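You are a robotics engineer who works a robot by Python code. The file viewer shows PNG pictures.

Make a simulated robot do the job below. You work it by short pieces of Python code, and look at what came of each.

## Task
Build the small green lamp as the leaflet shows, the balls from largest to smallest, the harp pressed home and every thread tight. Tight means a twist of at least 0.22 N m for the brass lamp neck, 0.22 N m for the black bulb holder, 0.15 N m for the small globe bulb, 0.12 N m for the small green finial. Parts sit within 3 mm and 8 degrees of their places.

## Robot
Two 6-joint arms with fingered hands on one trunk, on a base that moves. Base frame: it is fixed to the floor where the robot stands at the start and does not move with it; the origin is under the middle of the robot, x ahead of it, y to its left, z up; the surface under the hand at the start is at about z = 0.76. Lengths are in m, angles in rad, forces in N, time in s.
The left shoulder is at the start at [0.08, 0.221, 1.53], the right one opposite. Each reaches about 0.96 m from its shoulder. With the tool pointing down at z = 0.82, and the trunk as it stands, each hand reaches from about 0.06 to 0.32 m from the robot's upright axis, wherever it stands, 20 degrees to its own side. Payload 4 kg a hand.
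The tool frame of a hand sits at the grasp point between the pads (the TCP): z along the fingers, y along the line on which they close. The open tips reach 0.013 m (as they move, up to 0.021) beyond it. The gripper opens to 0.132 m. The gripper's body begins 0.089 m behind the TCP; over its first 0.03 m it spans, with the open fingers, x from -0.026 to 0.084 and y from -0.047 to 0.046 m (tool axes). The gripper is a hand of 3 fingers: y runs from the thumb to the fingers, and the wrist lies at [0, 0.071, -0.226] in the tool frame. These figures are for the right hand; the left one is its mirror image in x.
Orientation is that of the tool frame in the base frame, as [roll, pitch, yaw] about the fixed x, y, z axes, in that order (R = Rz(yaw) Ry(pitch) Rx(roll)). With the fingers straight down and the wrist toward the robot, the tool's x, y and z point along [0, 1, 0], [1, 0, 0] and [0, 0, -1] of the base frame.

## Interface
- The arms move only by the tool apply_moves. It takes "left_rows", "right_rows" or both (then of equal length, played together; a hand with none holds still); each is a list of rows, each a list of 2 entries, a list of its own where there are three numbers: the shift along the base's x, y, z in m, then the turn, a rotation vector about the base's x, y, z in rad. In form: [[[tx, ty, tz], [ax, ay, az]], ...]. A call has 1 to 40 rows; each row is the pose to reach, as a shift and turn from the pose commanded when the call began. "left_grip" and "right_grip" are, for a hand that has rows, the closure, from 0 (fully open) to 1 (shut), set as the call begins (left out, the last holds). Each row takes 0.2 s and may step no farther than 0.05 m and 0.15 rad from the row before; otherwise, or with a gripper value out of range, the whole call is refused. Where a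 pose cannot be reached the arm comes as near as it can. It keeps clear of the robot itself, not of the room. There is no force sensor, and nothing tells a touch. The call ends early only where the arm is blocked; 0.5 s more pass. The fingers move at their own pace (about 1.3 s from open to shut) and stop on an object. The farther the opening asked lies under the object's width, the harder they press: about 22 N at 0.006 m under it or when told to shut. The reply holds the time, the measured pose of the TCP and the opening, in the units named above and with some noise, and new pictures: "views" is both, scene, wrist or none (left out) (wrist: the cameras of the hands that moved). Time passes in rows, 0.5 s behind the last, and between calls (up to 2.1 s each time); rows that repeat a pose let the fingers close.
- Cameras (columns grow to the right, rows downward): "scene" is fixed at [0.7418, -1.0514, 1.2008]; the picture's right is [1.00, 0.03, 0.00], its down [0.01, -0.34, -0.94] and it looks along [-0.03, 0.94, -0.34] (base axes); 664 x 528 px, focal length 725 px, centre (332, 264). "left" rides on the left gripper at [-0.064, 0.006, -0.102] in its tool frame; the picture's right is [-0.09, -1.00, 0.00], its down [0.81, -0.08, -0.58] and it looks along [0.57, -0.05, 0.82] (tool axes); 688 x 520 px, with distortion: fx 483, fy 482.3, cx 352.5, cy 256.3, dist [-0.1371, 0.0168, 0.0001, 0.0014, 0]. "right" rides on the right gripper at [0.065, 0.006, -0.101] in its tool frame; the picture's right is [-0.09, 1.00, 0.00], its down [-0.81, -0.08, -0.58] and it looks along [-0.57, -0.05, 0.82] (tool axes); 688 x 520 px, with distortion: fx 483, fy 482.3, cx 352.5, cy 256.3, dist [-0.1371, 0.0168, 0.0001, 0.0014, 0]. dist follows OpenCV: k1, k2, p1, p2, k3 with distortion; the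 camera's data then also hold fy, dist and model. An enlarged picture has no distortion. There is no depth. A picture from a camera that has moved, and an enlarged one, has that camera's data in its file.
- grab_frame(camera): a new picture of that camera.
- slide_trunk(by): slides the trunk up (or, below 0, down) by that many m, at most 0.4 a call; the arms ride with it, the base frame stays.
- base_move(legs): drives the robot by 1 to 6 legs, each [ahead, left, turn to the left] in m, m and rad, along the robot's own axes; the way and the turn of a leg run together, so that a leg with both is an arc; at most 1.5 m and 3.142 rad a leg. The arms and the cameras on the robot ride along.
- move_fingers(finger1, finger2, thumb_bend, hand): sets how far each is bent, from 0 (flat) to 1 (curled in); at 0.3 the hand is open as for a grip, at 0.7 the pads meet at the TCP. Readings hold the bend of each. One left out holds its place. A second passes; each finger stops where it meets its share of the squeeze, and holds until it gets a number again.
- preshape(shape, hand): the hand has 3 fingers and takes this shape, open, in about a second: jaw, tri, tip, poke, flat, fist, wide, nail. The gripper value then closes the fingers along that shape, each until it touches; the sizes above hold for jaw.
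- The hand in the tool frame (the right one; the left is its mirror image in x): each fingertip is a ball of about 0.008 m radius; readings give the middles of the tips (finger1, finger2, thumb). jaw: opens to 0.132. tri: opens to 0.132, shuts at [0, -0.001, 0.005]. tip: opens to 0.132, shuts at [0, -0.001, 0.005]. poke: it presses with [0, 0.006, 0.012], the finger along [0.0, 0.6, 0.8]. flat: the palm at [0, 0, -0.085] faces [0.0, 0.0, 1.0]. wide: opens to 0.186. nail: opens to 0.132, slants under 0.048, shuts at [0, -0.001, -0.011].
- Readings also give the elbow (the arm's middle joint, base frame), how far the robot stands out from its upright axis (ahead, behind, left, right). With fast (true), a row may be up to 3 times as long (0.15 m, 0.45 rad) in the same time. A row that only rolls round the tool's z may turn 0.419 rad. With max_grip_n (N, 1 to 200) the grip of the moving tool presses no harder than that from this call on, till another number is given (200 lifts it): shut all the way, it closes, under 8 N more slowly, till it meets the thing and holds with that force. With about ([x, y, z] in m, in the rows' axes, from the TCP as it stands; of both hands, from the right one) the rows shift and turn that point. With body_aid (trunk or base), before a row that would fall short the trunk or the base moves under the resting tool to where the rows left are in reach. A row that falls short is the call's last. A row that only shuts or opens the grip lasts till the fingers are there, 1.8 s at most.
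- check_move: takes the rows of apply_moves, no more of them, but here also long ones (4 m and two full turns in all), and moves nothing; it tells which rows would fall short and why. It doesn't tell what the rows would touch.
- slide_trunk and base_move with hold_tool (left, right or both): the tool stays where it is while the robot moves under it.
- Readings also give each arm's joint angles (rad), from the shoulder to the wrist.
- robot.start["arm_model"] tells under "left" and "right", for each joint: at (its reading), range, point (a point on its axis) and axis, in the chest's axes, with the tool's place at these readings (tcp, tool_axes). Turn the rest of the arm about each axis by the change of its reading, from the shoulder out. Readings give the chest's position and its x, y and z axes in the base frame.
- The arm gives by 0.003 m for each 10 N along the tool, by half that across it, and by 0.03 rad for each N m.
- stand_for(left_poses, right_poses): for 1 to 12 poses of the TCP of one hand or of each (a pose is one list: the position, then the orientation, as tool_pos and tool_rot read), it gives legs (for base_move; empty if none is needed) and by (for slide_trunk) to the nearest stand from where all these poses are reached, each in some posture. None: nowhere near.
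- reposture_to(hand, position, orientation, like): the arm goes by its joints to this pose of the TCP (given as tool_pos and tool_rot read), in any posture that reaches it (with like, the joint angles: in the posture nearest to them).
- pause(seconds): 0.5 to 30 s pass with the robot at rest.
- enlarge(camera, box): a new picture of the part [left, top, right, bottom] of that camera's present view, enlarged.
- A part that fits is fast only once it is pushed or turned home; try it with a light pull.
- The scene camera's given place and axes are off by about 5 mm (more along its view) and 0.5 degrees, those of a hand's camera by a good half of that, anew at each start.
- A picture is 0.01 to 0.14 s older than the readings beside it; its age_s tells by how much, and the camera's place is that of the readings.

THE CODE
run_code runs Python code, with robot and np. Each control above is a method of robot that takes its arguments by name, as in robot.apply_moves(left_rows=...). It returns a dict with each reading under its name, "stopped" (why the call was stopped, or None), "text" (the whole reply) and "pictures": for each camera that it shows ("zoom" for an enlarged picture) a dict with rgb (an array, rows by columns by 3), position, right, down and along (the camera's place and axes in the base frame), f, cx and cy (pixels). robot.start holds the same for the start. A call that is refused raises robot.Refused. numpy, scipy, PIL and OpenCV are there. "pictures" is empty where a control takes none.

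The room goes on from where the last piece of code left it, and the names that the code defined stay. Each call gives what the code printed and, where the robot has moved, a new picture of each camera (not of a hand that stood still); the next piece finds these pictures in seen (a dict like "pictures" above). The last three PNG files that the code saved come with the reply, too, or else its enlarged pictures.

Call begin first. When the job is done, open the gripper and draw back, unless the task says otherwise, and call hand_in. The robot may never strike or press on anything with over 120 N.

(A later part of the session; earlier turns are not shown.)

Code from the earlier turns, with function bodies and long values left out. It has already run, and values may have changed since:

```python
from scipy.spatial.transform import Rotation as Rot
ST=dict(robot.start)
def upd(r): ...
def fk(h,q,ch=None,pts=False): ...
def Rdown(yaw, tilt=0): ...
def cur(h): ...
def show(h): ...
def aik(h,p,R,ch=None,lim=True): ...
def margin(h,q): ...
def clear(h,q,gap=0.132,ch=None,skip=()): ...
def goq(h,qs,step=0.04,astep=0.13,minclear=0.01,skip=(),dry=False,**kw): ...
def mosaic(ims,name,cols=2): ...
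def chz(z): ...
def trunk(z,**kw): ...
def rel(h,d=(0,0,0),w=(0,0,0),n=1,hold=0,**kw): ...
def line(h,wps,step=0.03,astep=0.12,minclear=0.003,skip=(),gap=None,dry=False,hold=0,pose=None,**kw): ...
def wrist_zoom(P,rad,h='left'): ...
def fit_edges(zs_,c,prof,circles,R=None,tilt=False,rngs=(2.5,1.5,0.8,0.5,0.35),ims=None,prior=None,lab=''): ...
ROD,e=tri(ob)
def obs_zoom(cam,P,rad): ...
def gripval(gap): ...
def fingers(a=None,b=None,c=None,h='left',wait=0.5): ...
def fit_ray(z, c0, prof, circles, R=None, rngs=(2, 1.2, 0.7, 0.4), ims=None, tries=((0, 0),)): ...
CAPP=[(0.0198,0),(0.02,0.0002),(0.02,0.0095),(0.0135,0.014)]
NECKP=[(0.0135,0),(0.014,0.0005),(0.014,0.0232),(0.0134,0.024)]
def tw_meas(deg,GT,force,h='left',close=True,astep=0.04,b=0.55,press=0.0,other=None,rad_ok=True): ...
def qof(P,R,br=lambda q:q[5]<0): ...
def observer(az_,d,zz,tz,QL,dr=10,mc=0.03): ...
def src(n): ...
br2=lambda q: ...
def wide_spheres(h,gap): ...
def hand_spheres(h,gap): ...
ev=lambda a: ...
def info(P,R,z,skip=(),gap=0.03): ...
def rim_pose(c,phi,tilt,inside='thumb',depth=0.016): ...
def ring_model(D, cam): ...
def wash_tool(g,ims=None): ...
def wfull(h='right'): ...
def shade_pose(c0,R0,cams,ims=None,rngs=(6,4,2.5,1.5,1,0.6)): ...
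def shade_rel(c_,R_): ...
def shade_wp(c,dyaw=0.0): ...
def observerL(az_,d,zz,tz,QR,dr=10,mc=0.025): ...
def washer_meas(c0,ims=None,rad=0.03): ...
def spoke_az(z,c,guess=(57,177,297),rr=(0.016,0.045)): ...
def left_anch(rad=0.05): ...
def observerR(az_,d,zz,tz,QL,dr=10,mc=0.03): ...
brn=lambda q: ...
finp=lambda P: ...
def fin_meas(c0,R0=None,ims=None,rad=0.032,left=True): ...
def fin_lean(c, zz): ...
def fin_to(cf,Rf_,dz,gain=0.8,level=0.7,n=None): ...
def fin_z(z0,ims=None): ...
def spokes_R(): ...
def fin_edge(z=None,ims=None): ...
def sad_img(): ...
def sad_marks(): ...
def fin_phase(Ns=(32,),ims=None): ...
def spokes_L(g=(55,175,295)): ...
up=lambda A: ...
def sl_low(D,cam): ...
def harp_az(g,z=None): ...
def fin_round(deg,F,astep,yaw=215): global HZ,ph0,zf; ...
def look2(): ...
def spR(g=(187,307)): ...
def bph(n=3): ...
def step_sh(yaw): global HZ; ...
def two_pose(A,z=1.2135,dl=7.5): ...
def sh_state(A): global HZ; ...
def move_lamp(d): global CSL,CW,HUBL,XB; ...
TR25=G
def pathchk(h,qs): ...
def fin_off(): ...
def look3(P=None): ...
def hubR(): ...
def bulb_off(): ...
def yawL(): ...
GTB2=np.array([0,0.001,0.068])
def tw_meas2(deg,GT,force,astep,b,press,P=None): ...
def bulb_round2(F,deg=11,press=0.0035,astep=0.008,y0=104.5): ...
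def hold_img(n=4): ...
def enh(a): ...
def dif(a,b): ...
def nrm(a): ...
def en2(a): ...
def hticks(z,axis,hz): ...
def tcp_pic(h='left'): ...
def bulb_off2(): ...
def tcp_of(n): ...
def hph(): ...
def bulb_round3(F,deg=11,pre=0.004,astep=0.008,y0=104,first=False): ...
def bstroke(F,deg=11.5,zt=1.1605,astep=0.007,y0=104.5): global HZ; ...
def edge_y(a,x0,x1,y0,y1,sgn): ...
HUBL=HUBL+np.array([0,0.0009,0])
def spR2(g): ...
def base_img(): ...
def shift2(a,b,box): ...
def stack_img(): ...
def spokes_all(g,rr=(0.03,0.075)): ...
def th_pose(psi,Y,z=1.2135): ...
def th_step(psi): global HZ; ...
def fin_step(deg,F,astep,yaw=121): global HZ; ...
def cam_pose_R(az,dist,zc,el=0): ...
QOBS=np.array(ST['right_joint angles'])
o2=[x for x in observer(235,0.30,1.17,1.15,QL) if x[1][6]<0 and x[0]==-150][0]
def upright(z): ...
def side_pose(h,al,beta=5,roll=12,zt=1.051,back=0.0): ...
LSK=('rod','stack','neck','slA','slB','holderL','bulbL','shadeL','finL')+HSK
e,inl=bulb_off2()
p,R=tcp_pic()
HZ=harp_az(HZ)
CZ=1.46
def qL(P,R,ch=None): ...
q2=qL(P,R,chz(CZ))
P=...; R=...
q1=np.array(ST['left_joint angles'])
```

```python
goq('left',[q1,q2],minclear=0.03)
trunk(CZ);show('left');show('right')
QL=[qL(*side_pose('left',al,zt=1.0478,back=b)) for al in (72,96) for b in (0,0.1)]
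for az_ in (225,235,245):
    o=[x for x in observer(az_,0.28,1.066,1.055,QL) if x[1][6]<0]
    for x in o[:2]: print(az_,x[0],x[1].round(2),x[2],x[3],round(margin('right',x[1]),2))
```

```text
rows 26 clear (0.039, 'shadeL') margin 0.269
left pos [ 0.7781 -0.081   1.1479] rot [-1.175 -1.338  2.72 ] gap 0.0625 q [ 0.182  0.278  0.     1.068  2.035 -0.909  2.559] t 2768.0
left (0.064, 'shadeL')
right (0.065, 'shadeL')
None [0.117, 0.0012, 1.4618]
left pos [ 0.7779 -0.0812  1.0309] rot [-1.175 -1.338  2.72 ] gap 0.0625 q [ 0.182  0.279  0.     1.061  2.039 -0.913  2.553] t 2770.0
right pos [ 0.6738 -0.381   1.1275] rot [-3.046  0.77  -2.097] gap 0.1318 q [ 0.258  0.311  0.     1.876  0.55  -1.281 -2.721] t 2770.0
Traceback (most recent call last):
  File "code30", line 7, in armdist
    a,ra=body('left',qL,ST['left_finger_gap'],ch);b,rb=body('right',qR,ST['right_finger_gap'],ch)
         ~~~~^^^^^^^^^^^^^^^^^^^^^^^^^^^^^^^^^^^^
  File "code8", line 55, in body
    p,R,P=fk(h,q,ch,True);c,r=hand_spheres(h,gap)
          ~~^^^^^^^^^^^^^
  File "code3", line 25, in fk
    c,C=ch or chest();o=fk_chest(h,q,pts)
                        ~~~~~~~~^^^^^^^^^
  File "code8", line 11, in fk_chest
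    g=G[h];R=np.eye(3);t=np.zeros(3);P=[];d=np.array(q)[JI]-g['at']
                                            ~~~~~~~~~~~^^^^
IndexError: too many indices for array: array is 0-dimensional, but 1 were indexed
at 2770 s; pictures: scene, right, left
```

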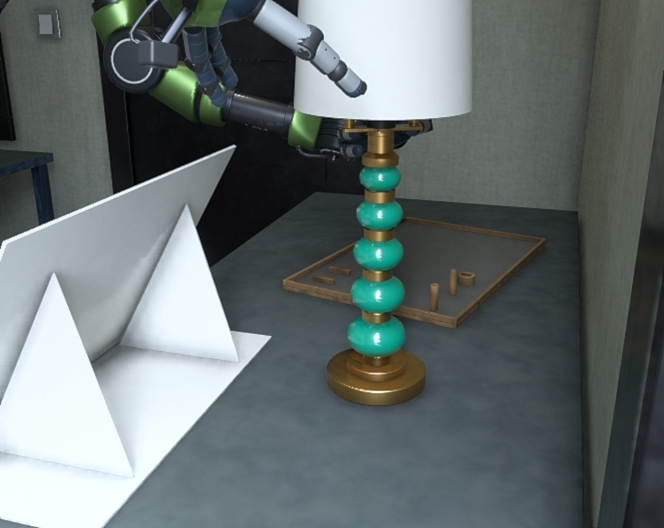

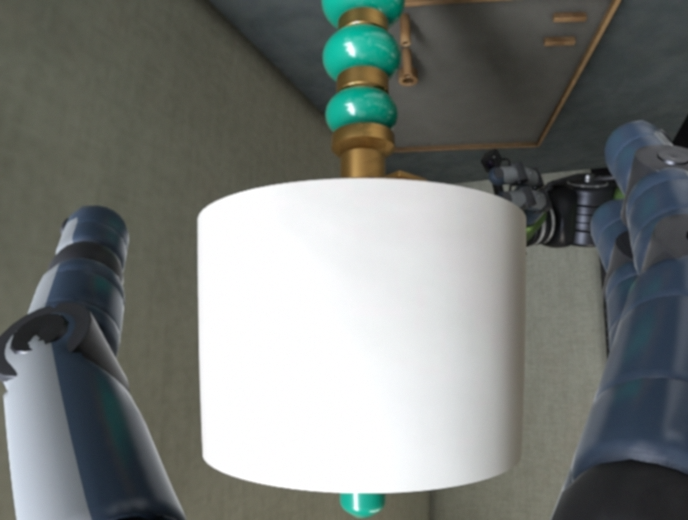

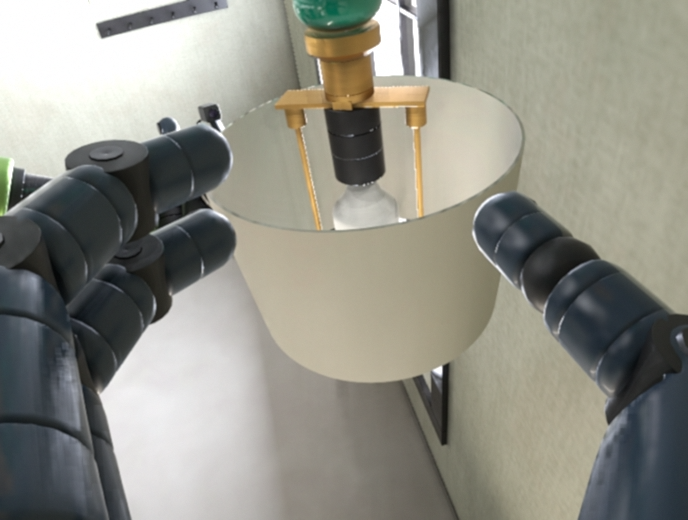

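```python
QL=[q for q in QL if q is not None]
for az_ in (225,235,245):
  for zz in (1.066,1.08):
    o=[x for x in observer(az_,0.28,zz,1.055,QL,mc=0.02) if x[1][6]<0]
    for x in o[:2]: print(az_,zz,x[0],x[1].round(2),x[2],x[3],round(margin('right',x[1]),2))
```

```text
225 1.066 -160 [ 0.29  0.23  0.    1.74  0.58 -1.26 -2.47] (0.039, 'board') 0.117 0.53
225 1.066 -150 [ 0.3   0.3   0.    1.66  0.59 -1.38 -2.37] (0.039, 'board') 0.118 0.62
225 1.08 -150 [ 0.28  0.31  0.    1.68  0.54 -1.43 -2.35] (0.048, 'board') 0.12 0.57
225 1.08 -160 [ 0.27  0.25  0.    1.77  0.53 -1.31 -2.45] (0.047, 'board') 0.118 0.56
235 1.066 -150 [ 0.31  0.45  0.    1.42  0.69 -1.42 -2.57] (0.061, 'shadeL') 0.122 0.43
235 1.066 -160 [ 0.31  0.39  0.    1.52  0.71 -1.32 -2.67] (0.06, 'board') 0.12 0.34
235 1.08 -160 [ 0.3   0.4   0.    1.55  0.65 -1.36 -2.64] (0.064, 'shadeL') 0.121 0.36
235 1.08 -150 [ 0.3   0.46  0.    1.45  0.63 -1.46 -2.54] (0.061, 'shadeL') 0.123 0.46
245 1.066 -160 [ 0.31  0.56  0.    1.24  0.8  -1.36 -2.86] (0.063, 'shadeL') 0.124 0.14
245 1.066 -150 [ 0.3   0.63  0.    1.12  0.76 -1.44 -2.77] (0.061, 'shadeL') 0.126 0.23
245 1.08 -160 [ 0.3   0.56  0.    1.29  0.75 -1.39 -2.84] (0.064, 'shadeL') 0.126 0.17
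245 1.08 -150 [ 0.29  0.64  0.    1.16  0.7  -1.47 -2.74] (0.061, 'shadeL') 0.127 0.26
at 2770 s; pictures: none, as the robot has not moved
```

```python
QLOW=[x for x in observer(235,0.28,1.066,1.055,QL,mc=0.02) if x[1][6]<0 and x[0]==-150][0][1]
pathchk('right',[QLOW]);goq('right',[QLOW],minclear=0.03)
SP=lambda al,back=0.0,zt=1.0478:side_pose('left',al,beta=10,roll=12,zt=zt,back=back)
line('left',[SP(92,0.15),SP(92,0.06),SP(92,0),SP(72,0)],skip=LSK,dry=True)
line('left',[SP(92,0.15),SP(92,0.06)],skip=LSK,step=0.02,hold=1,grip=gripval(0.058))
def look4():
    z=wrist_zoom(np.r_[ROD[:2],1.055]+0.03*ev(95),0.085,'right');z2=obs_zoom('scene',np.r_[ROD[:2],1.05],0.06);z3=robot.grab_frame(camera='left')['pictures']['left']
    mosaic([upright(z),z2['rgb'],z3['rgb'][::-1,::-1]],'m1.png',2)
look4();show('left');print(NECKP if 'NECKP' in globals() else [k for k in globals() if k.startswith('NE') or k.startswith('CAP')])
```

```text
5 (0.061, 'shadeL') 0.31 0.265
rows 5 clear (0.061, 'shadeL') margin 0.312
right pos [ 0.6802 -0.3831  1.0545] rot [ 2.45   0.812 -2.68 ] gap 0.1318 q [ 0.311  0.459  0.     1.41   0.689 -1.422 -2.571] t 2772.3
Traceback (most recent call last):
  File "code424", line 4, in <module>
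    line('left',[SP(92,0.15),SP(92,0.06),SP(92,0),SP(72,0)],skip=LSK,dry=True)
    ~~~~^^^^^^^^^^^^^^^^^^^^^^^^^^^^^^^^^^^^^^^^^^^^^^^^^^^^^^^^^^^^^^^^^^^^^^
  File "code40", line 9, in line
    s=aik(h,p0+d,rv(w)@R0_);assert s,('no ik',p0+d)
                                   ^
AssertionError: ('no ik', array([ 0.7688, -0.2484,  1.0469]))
at 2772 s; pictures: scene, right
```

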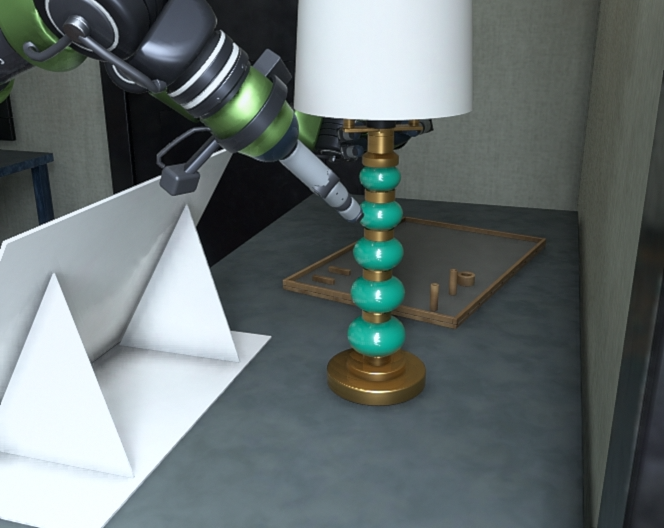

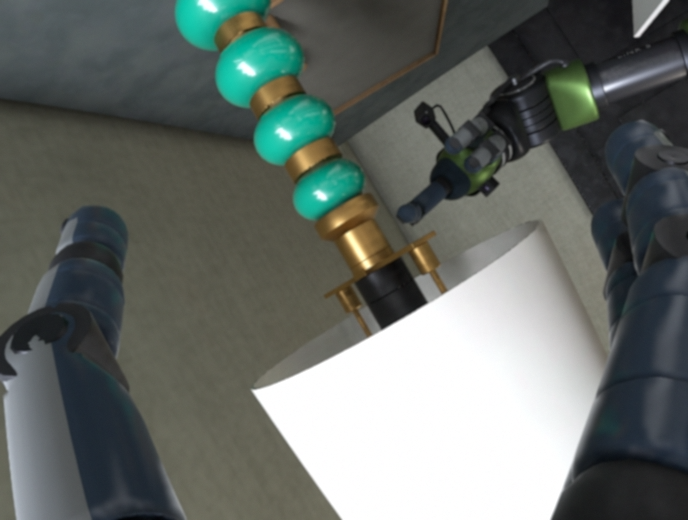

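```python
for cz in (1.4618,1.43):
  for al in (74,78,82,90,98,102):
    q=qL(*SP(al),chz(cz));print(cz,al,None if q is None else (q.round(2),round(margin('left',q),2),clear('left',q,0.06,chz(cz),skip=LSK)))
print(clear('right',np.array(ST['right_joint angles']),0.132,chz(1.43)))
```

```text
1.4618 74 None
1.4618 78 (array([-0.12,  0.62,  0.  ,  0.49,  2.34, -0.98,  2.26]), np.float64(0.45), (0.103, 'board'))
1.4618 82 (array([-0.13,  0.53,  0.  ,  0.65,  2.37, -0.87,  2.25]), np.float64(0.49), (0.097, 'board'))
1.4618 90 (array([-0.17,  0.41,  0.  ,  0.85,  2.52, -0.7 ,  2.14]), np.float64(0.35), (0.079, 'board'))
1.4618 98 (array([-0.22,  0.33,  0.  ,  0.98,  2.76, -0.57,  1.91]), np.float64(0.11), (0.051, 'board'))
1.4618 102 None
1.43 74 (array([-0.1 ,  0.6 ,  0.  ,  0.63,  2.21, -0.96,  2.43]), np.float64(0.57), (0.108, 'board'))
1.43 78 (array([-0.12,  0.52,  0.  ,  0.76,  2.23, -0.86,  2.43]), np.float64(0.57), (0.103, 'board'))
1.43 82 (array([-0.13,  0.46,  0.  ,  0.87,  2.27, -0.77,  2.4 ]), np.float64(0.59), (0.097, 'board'))
1.43 90 (array([-0.17,  0.37,  0.  ,  1.02,  2.41, -0.6 ,  2.27]), np.float64(0.45), (0.079, 'board'))
1.43 98 (array([-0.22,  0.29,  0.  ,  1.13,  2.68, -0.47,  2.  ]), np.float64(0.19), (0.051, 'board'))
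1.43 102 None
(0.058, 'board')
at 2772 s; pictures: none, as the robot has not moved
```

```python
trunk(1.428,hold_tool='both');show('left');show('right')
line('left',[SP(92,0.15),SP(92,0.06),SP(92,0),SP(97,0),SP(74,0)],skip=LSK,dry=True)
line('left',[SP(92,0.15),SP(92,0.06)],skip=LSK,step=0.02,hold=1,grip=gripval(0.058))
def look4():
    z=wrist_zoom(np.r_[ROD[:2],1.055]+0.03*ev(95),0.085,'right');z2=obs_zoom('scene',np.r_[ROD[:2],1.05],0.06);z3=robot.grab_frame(camera='left')['pictures']['left']
    mosaic([upright(z),z2['rgb'],z3['rgb'][::-1,::-1]],'m1.png',2)
look4();show('left');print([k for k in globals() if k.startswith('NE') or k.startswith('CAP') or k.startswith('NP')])
```

```text
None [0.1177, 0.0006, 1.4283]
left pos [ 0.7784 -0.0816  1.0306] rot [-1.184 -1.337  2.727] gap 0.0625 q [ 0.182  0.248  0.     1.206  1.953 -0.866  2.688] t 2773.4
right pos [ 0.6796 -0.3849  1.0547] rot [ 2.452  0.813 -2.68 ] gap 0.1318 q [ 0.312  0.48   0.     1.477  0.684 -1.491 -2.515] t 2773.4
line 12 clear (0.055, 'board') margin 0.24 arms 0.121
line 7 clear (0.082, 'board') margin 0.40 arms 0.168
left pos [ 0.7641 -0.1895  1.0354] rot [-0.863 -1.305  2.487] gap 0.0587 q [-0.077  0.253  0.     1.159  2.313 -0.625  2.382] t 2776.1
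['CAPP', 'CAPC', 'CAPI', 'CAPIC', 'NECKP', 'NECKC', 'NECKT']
at 2776 s; pictures: scene, left, m1.png
```

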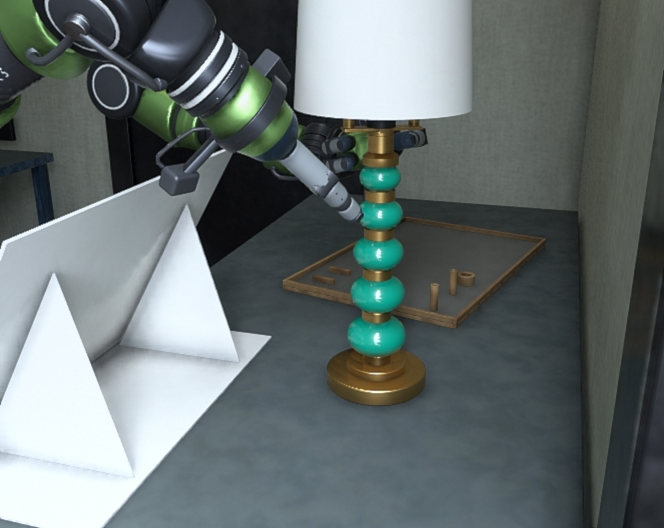

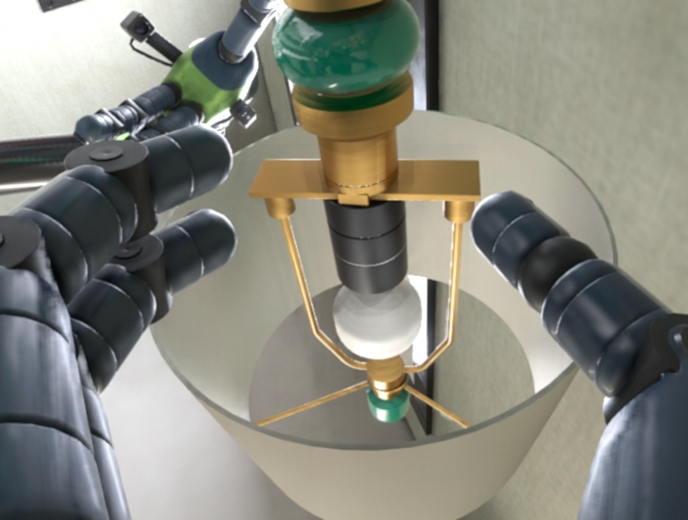

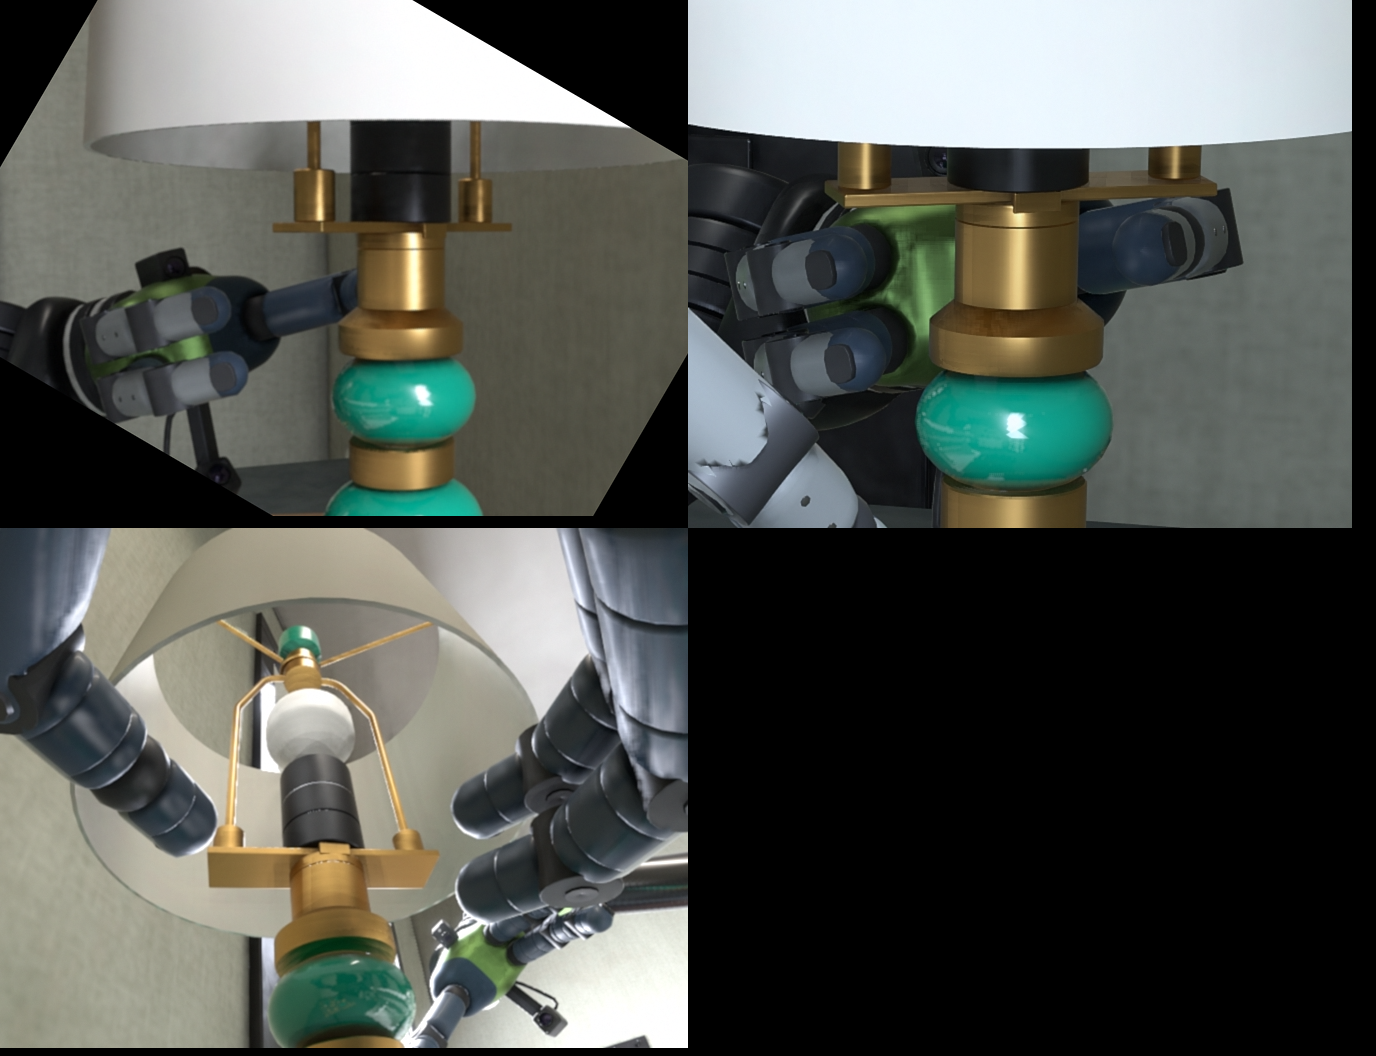

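```python
XC=np.r_[ROD[:2],1.0275]
def cap_meas(X0=None,ims=None):
    X0=XC if X0 is None else X0
    z=wrist_zoom(X0+[0,0,0.012],0.035);circ=[(0.0199,0.0001)]
    x,g=fit_ray(z,X0,CAPP,circ,tries=TR25);X,_,inl=fit_edges(z,x,CAPP,circ,ims=ims,prior=[30,30,30]);return X,inl,g
ims=[];X,inl,g=cap_meas(ims=ims);print(X,(X-XC)*1000,inl,g,cur('left')[0],SP(92,0.06)[0])
zs=obs_zoom('scene',XC+[0,0,0.012],0.035);x,g=fit_ray(zs,XC,CAPP,[],tries=TR25,ims=ims);print((x-XC)*1000,g)
mosaic(ims,'m1.png',2)
```

```text
[ 0.7672 -0.2525  1.0284] [-0.1027  0.582   0.8887] [0.67] 0.66 [ 0.7641 -0.1895  1.0354] [ 0.7651 -0.1891  1.0365]
[-0.1881  0.1919  0.56  ] 0.67
at 2776 s; pictures: m1.png
```

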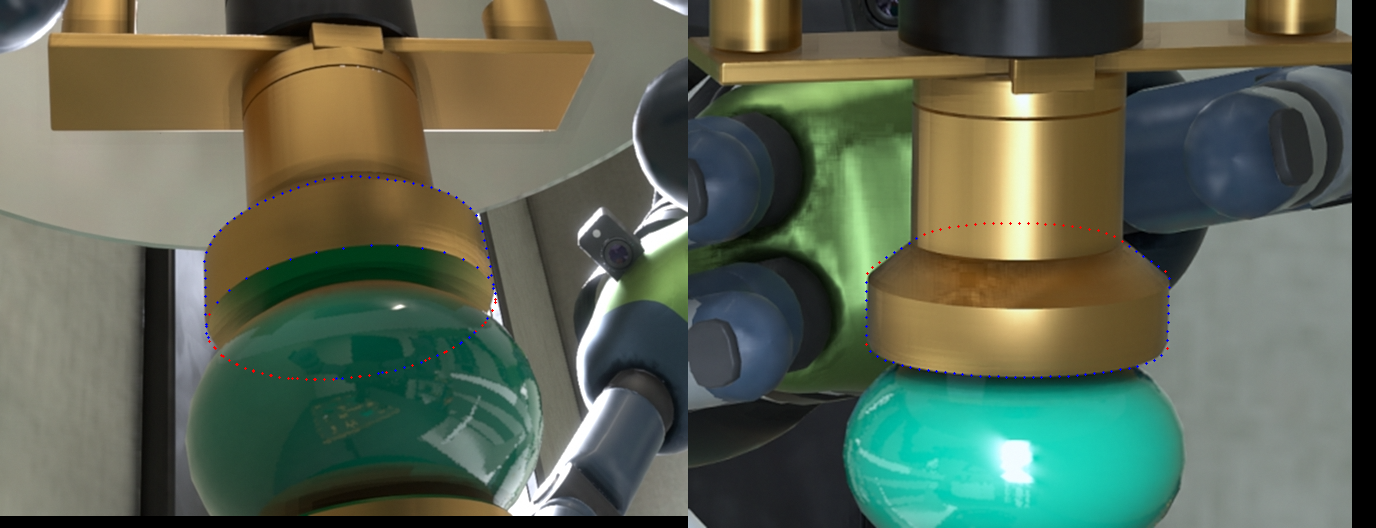

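```python
ROD[:2]=[0.7672,-0.2526];XC=np.r_[ROD[:2],1.0283]
def side_off(al,back,zt=1.0475):
    X,inl,g=cap_meas();p,R=cur('left');P,_=SP(al,back,zt);e=(P+(X-XC))-p;print('off',(e*1000).round(1),inl,g);assert inl[0]>0.45 and np.linalg.norm(e)<0.006;return e
line('left',[SP(92,0.03,1.047)],skip=LSK,step=0.01,hold=2,grip=gripval(0.050))
e=side_off(92,0.03,1.047);rel('left',e*0.8,hold=1);e=side_off(92,0.03,1.047)
rel('left',SP(92,0.014,1.047)[0]-SP(92,0.03,1.047)[0]+e*0.5,n=4,hold=1);side_off(92,0.014,1.047);look4();print(ST['left_fingertips'])
```

```text
line 3 clear (0.084, 'board') margin 0.48 arms 0.147
off [ 0.3 -0.3 -1.5] [0.6] 0.64
off [-0.6  0.1  1.1] [0.67] 0.66
off [-0.5  0.4  0.3] [0.63] 0.63
[[-0.0113, 0.0332, 0.0058], [0.0118, 0.0329, 0.0041], [0.0002, -0.0345, 0.0037]]
at 2779 s; pictures: scene, left, m1.png
```

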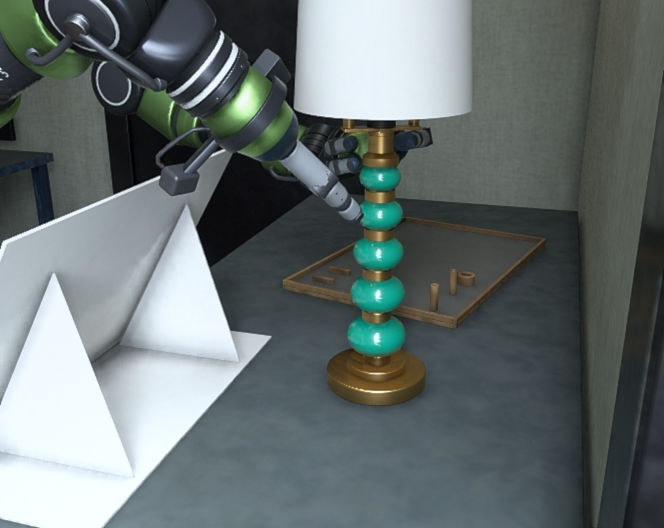

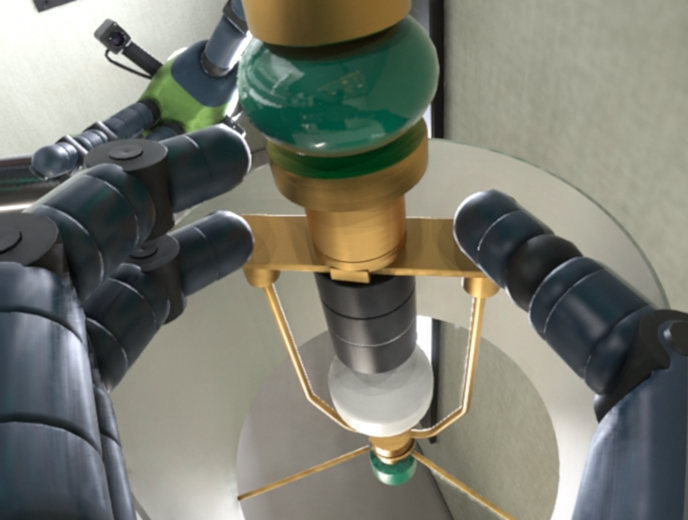

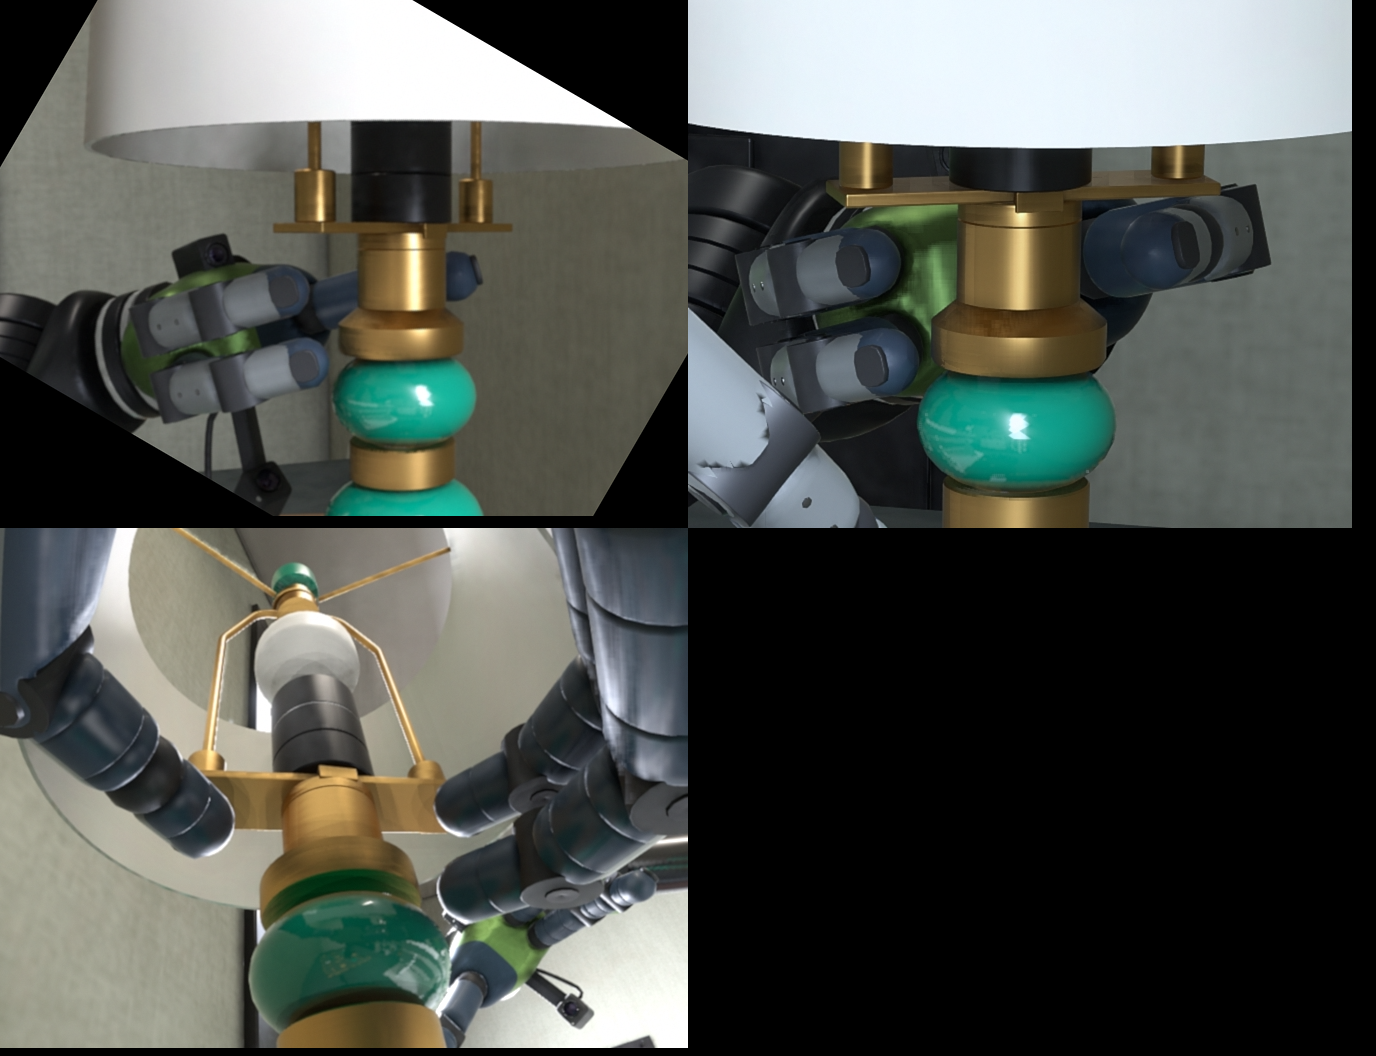

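```python
ZT=1.0485
rel('left',SP(92,-0.0005,ZT)[0]-SP(92,0.014,1.047)[0],n=4,hold=1);e=side_off(92,-0.0005,ZT)
if np.linalg.norm(e)>0.0007: rel('left',e*0.7,hold=1);side_off(92,-0.0005,ZT)
HZ=harp_az(HZ);B1=base_img()
upd(robot.apply_moves(left_rows=[[[0,0,0],[0,0,0]]]*7,left_grip=1.0,max_grip_n=5))
print(ST['left_fingertips'],ST['left_bend'],ST['left_finger_gap']);harp_az(HZ);print(shift2(B1,base_img(),(60,300,600,528)));look4()
```

```text
off [-0.   1.6  0.7] [0.69] 0.7
off [ 0.  -0.  -0.1] [0.69] 0.58
   harp az 12.2 (dx -0.62 mm, 0.45)
[[-0.0119, 0.0259, 0.004], [0.0116, 0.0191, 0.0041], [-0.0002, -0.0204, 0.004]] [0.59, 0.64, 0.62] 0.0283
   harp az 12.4 (dx -0.62 mm, 0.45)
[-0.   -0.01]
at 2784 s; pictures: scene, left, m1.png
```

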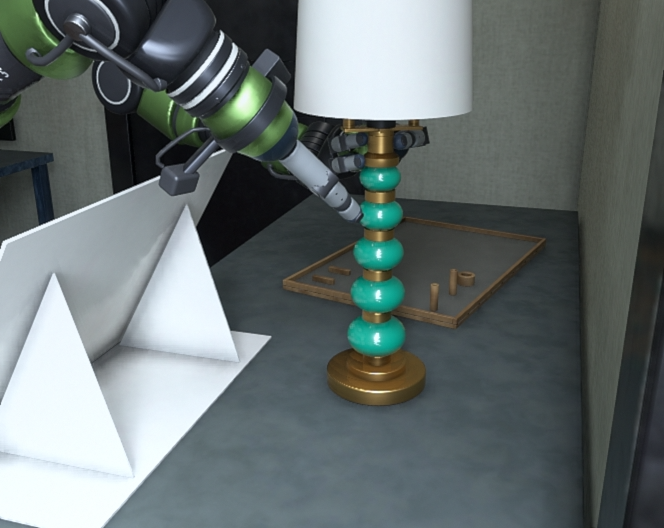

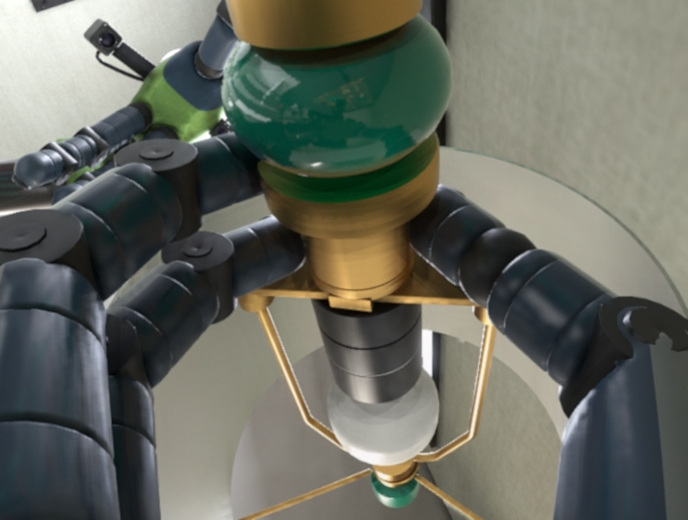

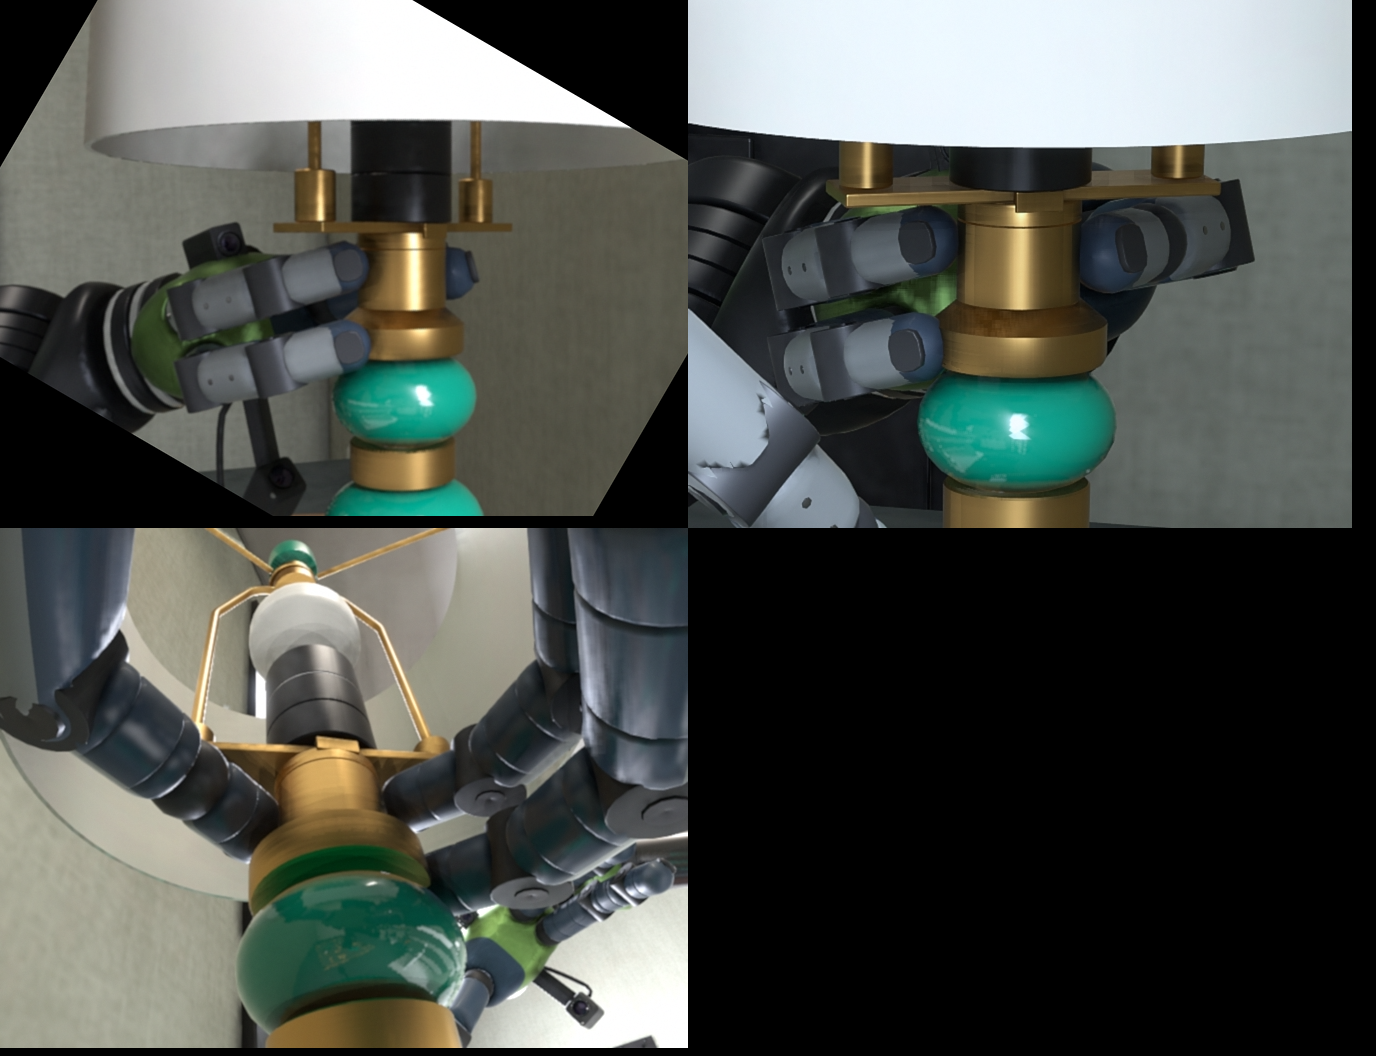

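```python
GTN=np.array([0,0,0.0045])
def neck_step(deg,F,astep,al,press=0.0,reg=True):
    global HZ
    if reg:
        p,R1=cur('left');P,R=SP(al,-0.0005,ZT);w=Rot.from_matrix(R@R1.T).as_rotvec();n=max(1,int(np.ceil(np.linalg.norm(w)/0.1)))
        rel('left',w=w,n=n,hold=1,about=(R1@GTN).tolist())
        for k in range(3):
            e=side_off(al,-0.0005,ZT)
            if np.linalg.norm(e)<0.0008: break
            rel('left',e*0.7,hold=1)
    b0=base_img();h0=HZ
    T=tw_meas(deg,GTN,F,astep=astep,b=0.55,press=press)
    HZ=harp_az(HZ);s=shift2(b0,base_img(),(60,300,600,528));print('   => T %.2f neck CW %.1f base px'%(T,h0-HZ),s);return T
fingers(0.55,0.55,0.55);HZ=harp_az(HZ)
neck_step(-6,200,0.008,86);look4()
```

```text
tips [[-11.9, 32.2, 5.2], [12.1, 33.1, 4.6], [-0.1, -34.0, 3.2]] [0.55, 0.55, 0.55]
   harp az 12.4 (dx -0.62 mm, 0.46)
off [-0.1 -0.6 -0.2] [0.67] 0.54
spring [ 0.0012 -0.0029  0.0009] later [ 0.0014 -0.0026  0.001 ] -> -0.03 / -0.03 Nm gap 0.0292
   harp az 16.9 (dx -0.62 mm, 0.45)
   => T -0.03 neck CW -4.5 base px [-0.01  0.01]
at 2794 s; pictures: scene, left, m1.png
```

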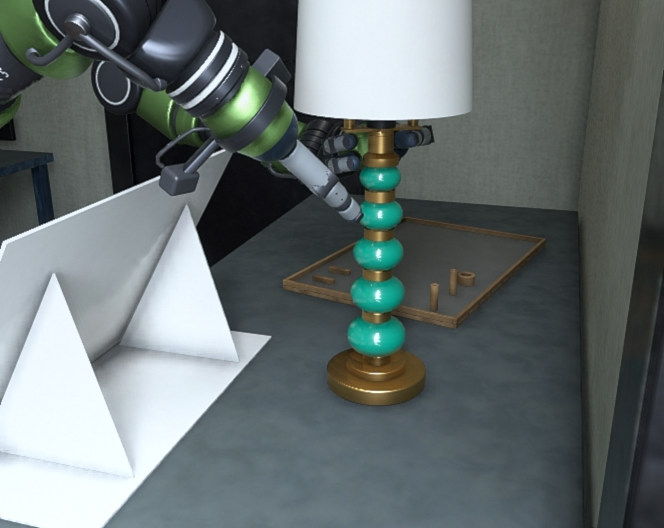

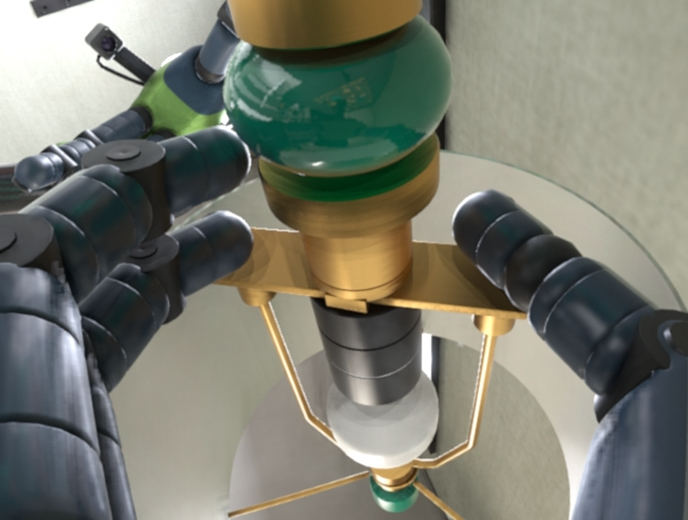

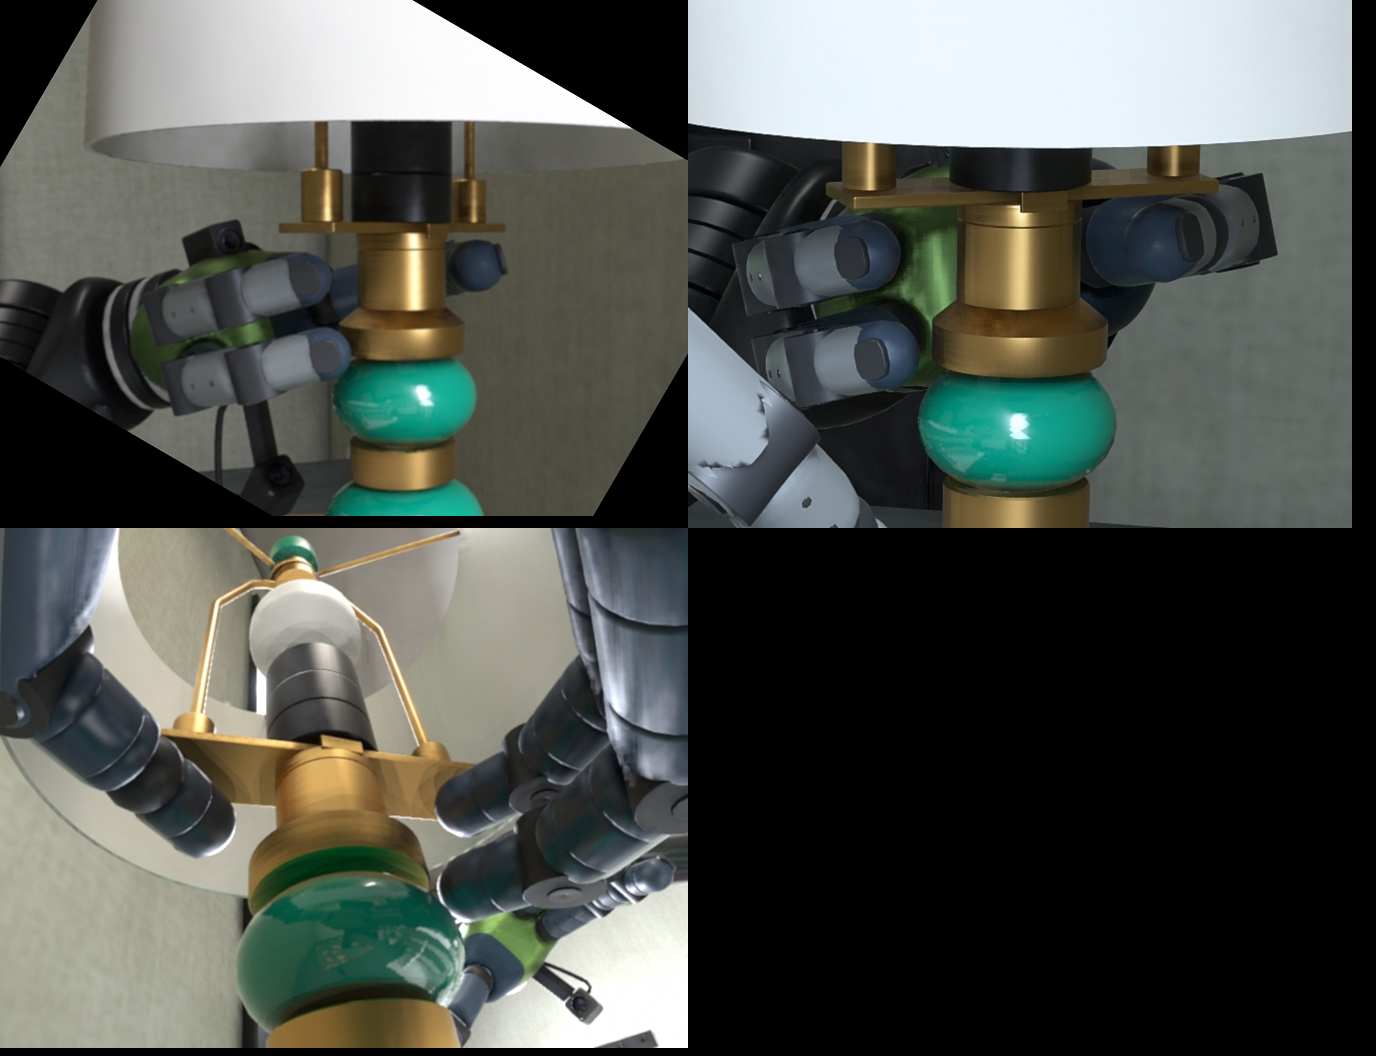

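```python
neck_step(21,200,0.015,96,press=0.001)
neck_step(21,200,0.02,96,press=0.001);look4()
```

```text
off [ 0.2 -0.2  0.5] [0.63] 0.59
spring [-0.0013  0.0037 -0.0059] later [ 0.0028  0.     -0.0052] -> 0.20 / 0.17 Nm gap 0.0072
   harp az 7.5 (dx 0.46 mm, 0.40)
   => T 0.20 neck CW 9.4 base px [0.13 0.99]
off [ 1.3 -8.7  0.8] [0.68] 0.48
Traceback (most recent call last):
  File "code432", line 2, in <module>
    neck_step(21,200,0.02,96,press=0.001);look4()
    ~~~~~~~~~^^^^^^^^^^^^^^^^^^^^^^^^^^^^
  File "code431", line 8, in neck_step
    e=side_off(al,-0.0005,ZT)
  File "code429", line 3, in side_off
    X,inl,g=cap_meas();p,R=cur('left');P,_=SP(al,back,zt);e=(P+(X-XC))-p;print('off',(e*1000).round(1),inl,g);assert inl[0]>0.45 and np.linalg.norm(e)<0.006;return e
                                                                                                                     ^^^^^^^^^^^^^^^^^^^^^^^^^^^^^^^^^^^^^^^
AssertionError
at 2808 s; pictures: scene, left, 5982_zoom.png, 5984_zoom.png, 5987_zoom.png
```

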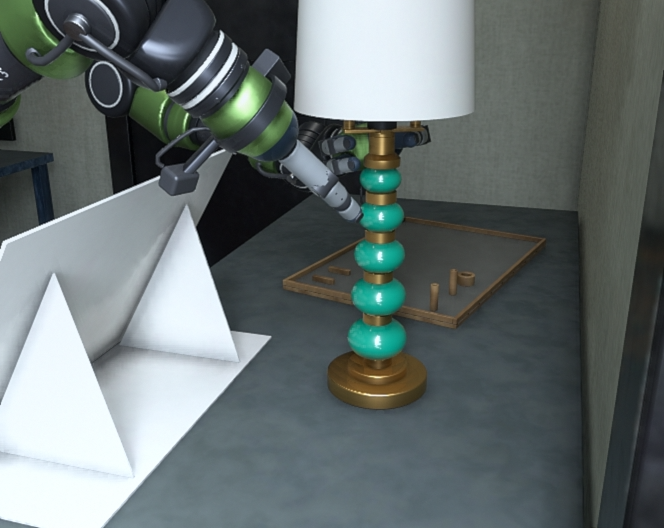

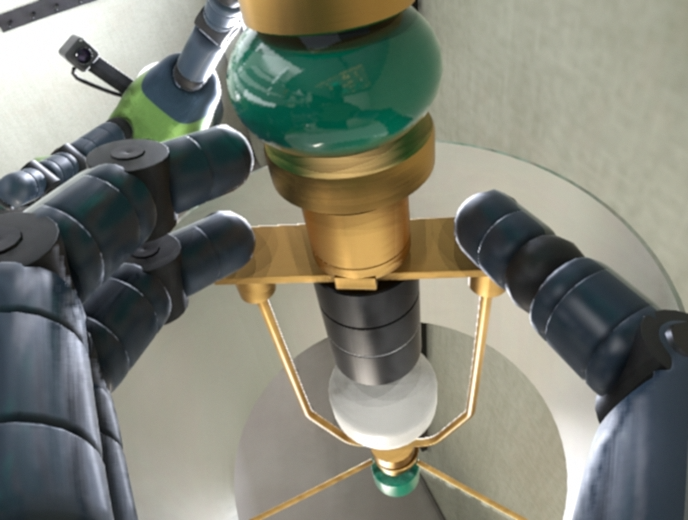

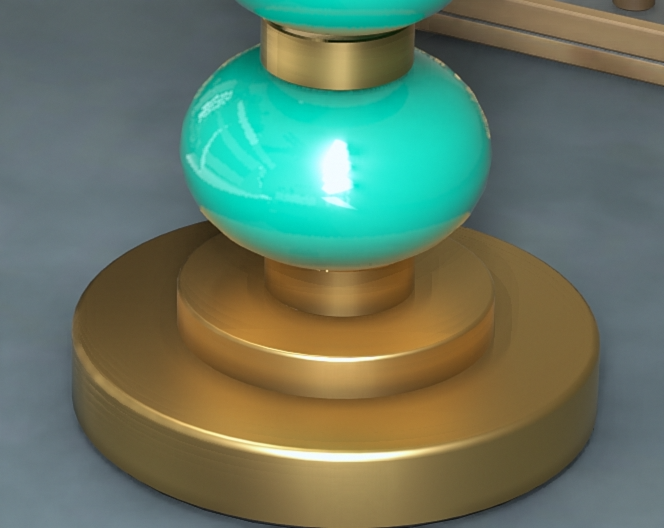

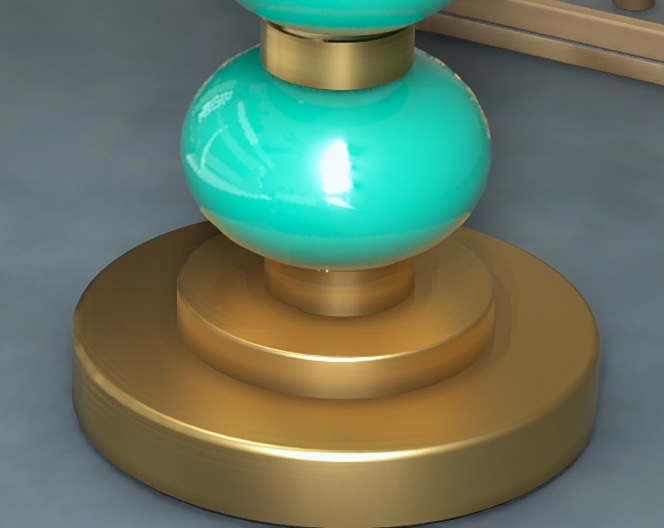

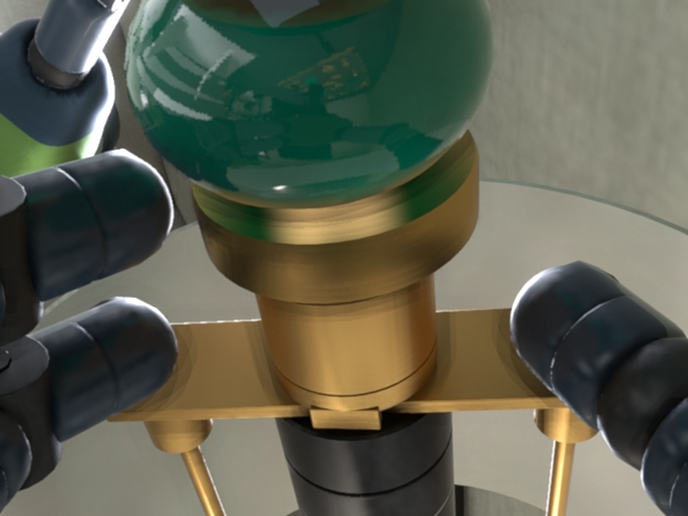

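```python
ims=[];X,inl,g=cap_meas(XC+[0.0013,-0.0087,0],ims);print(X,inl,g)
zs=obs_zoom('scene',X+[0,0,0.012],0.035);x,g=fit_ray(zs,X,CAPP,[],tries=TR25,ims=ims);print((x-X)*1000,g)
move_lamp(X-XC);XC=np.r_[ROD[:2],1.0283];HZ=harp_az(7.5);print(ROD,HUBL)
ims.append(obs_zoom('scene',np.r_[ROD[:2],0.95],0.22)['rgb']);ims.append(upright(wrist_zoom(np.r_[ROD[:2],1.055],0.1,'right')))
mosaic(ims,'m1.png',2)
```

```text
[ 0.7679 -0.2608  1.0277] [0.68] 0.67
[0.392  0.0616 0.1398] 0.69
   harp az 10.7 (dx -0.70 mm, 0.44)
[ 0.7679 -0.2608  1.0585] [ 0.769  -0.2602  1.203 ]
at 2808 s; pictures: m1.png
```

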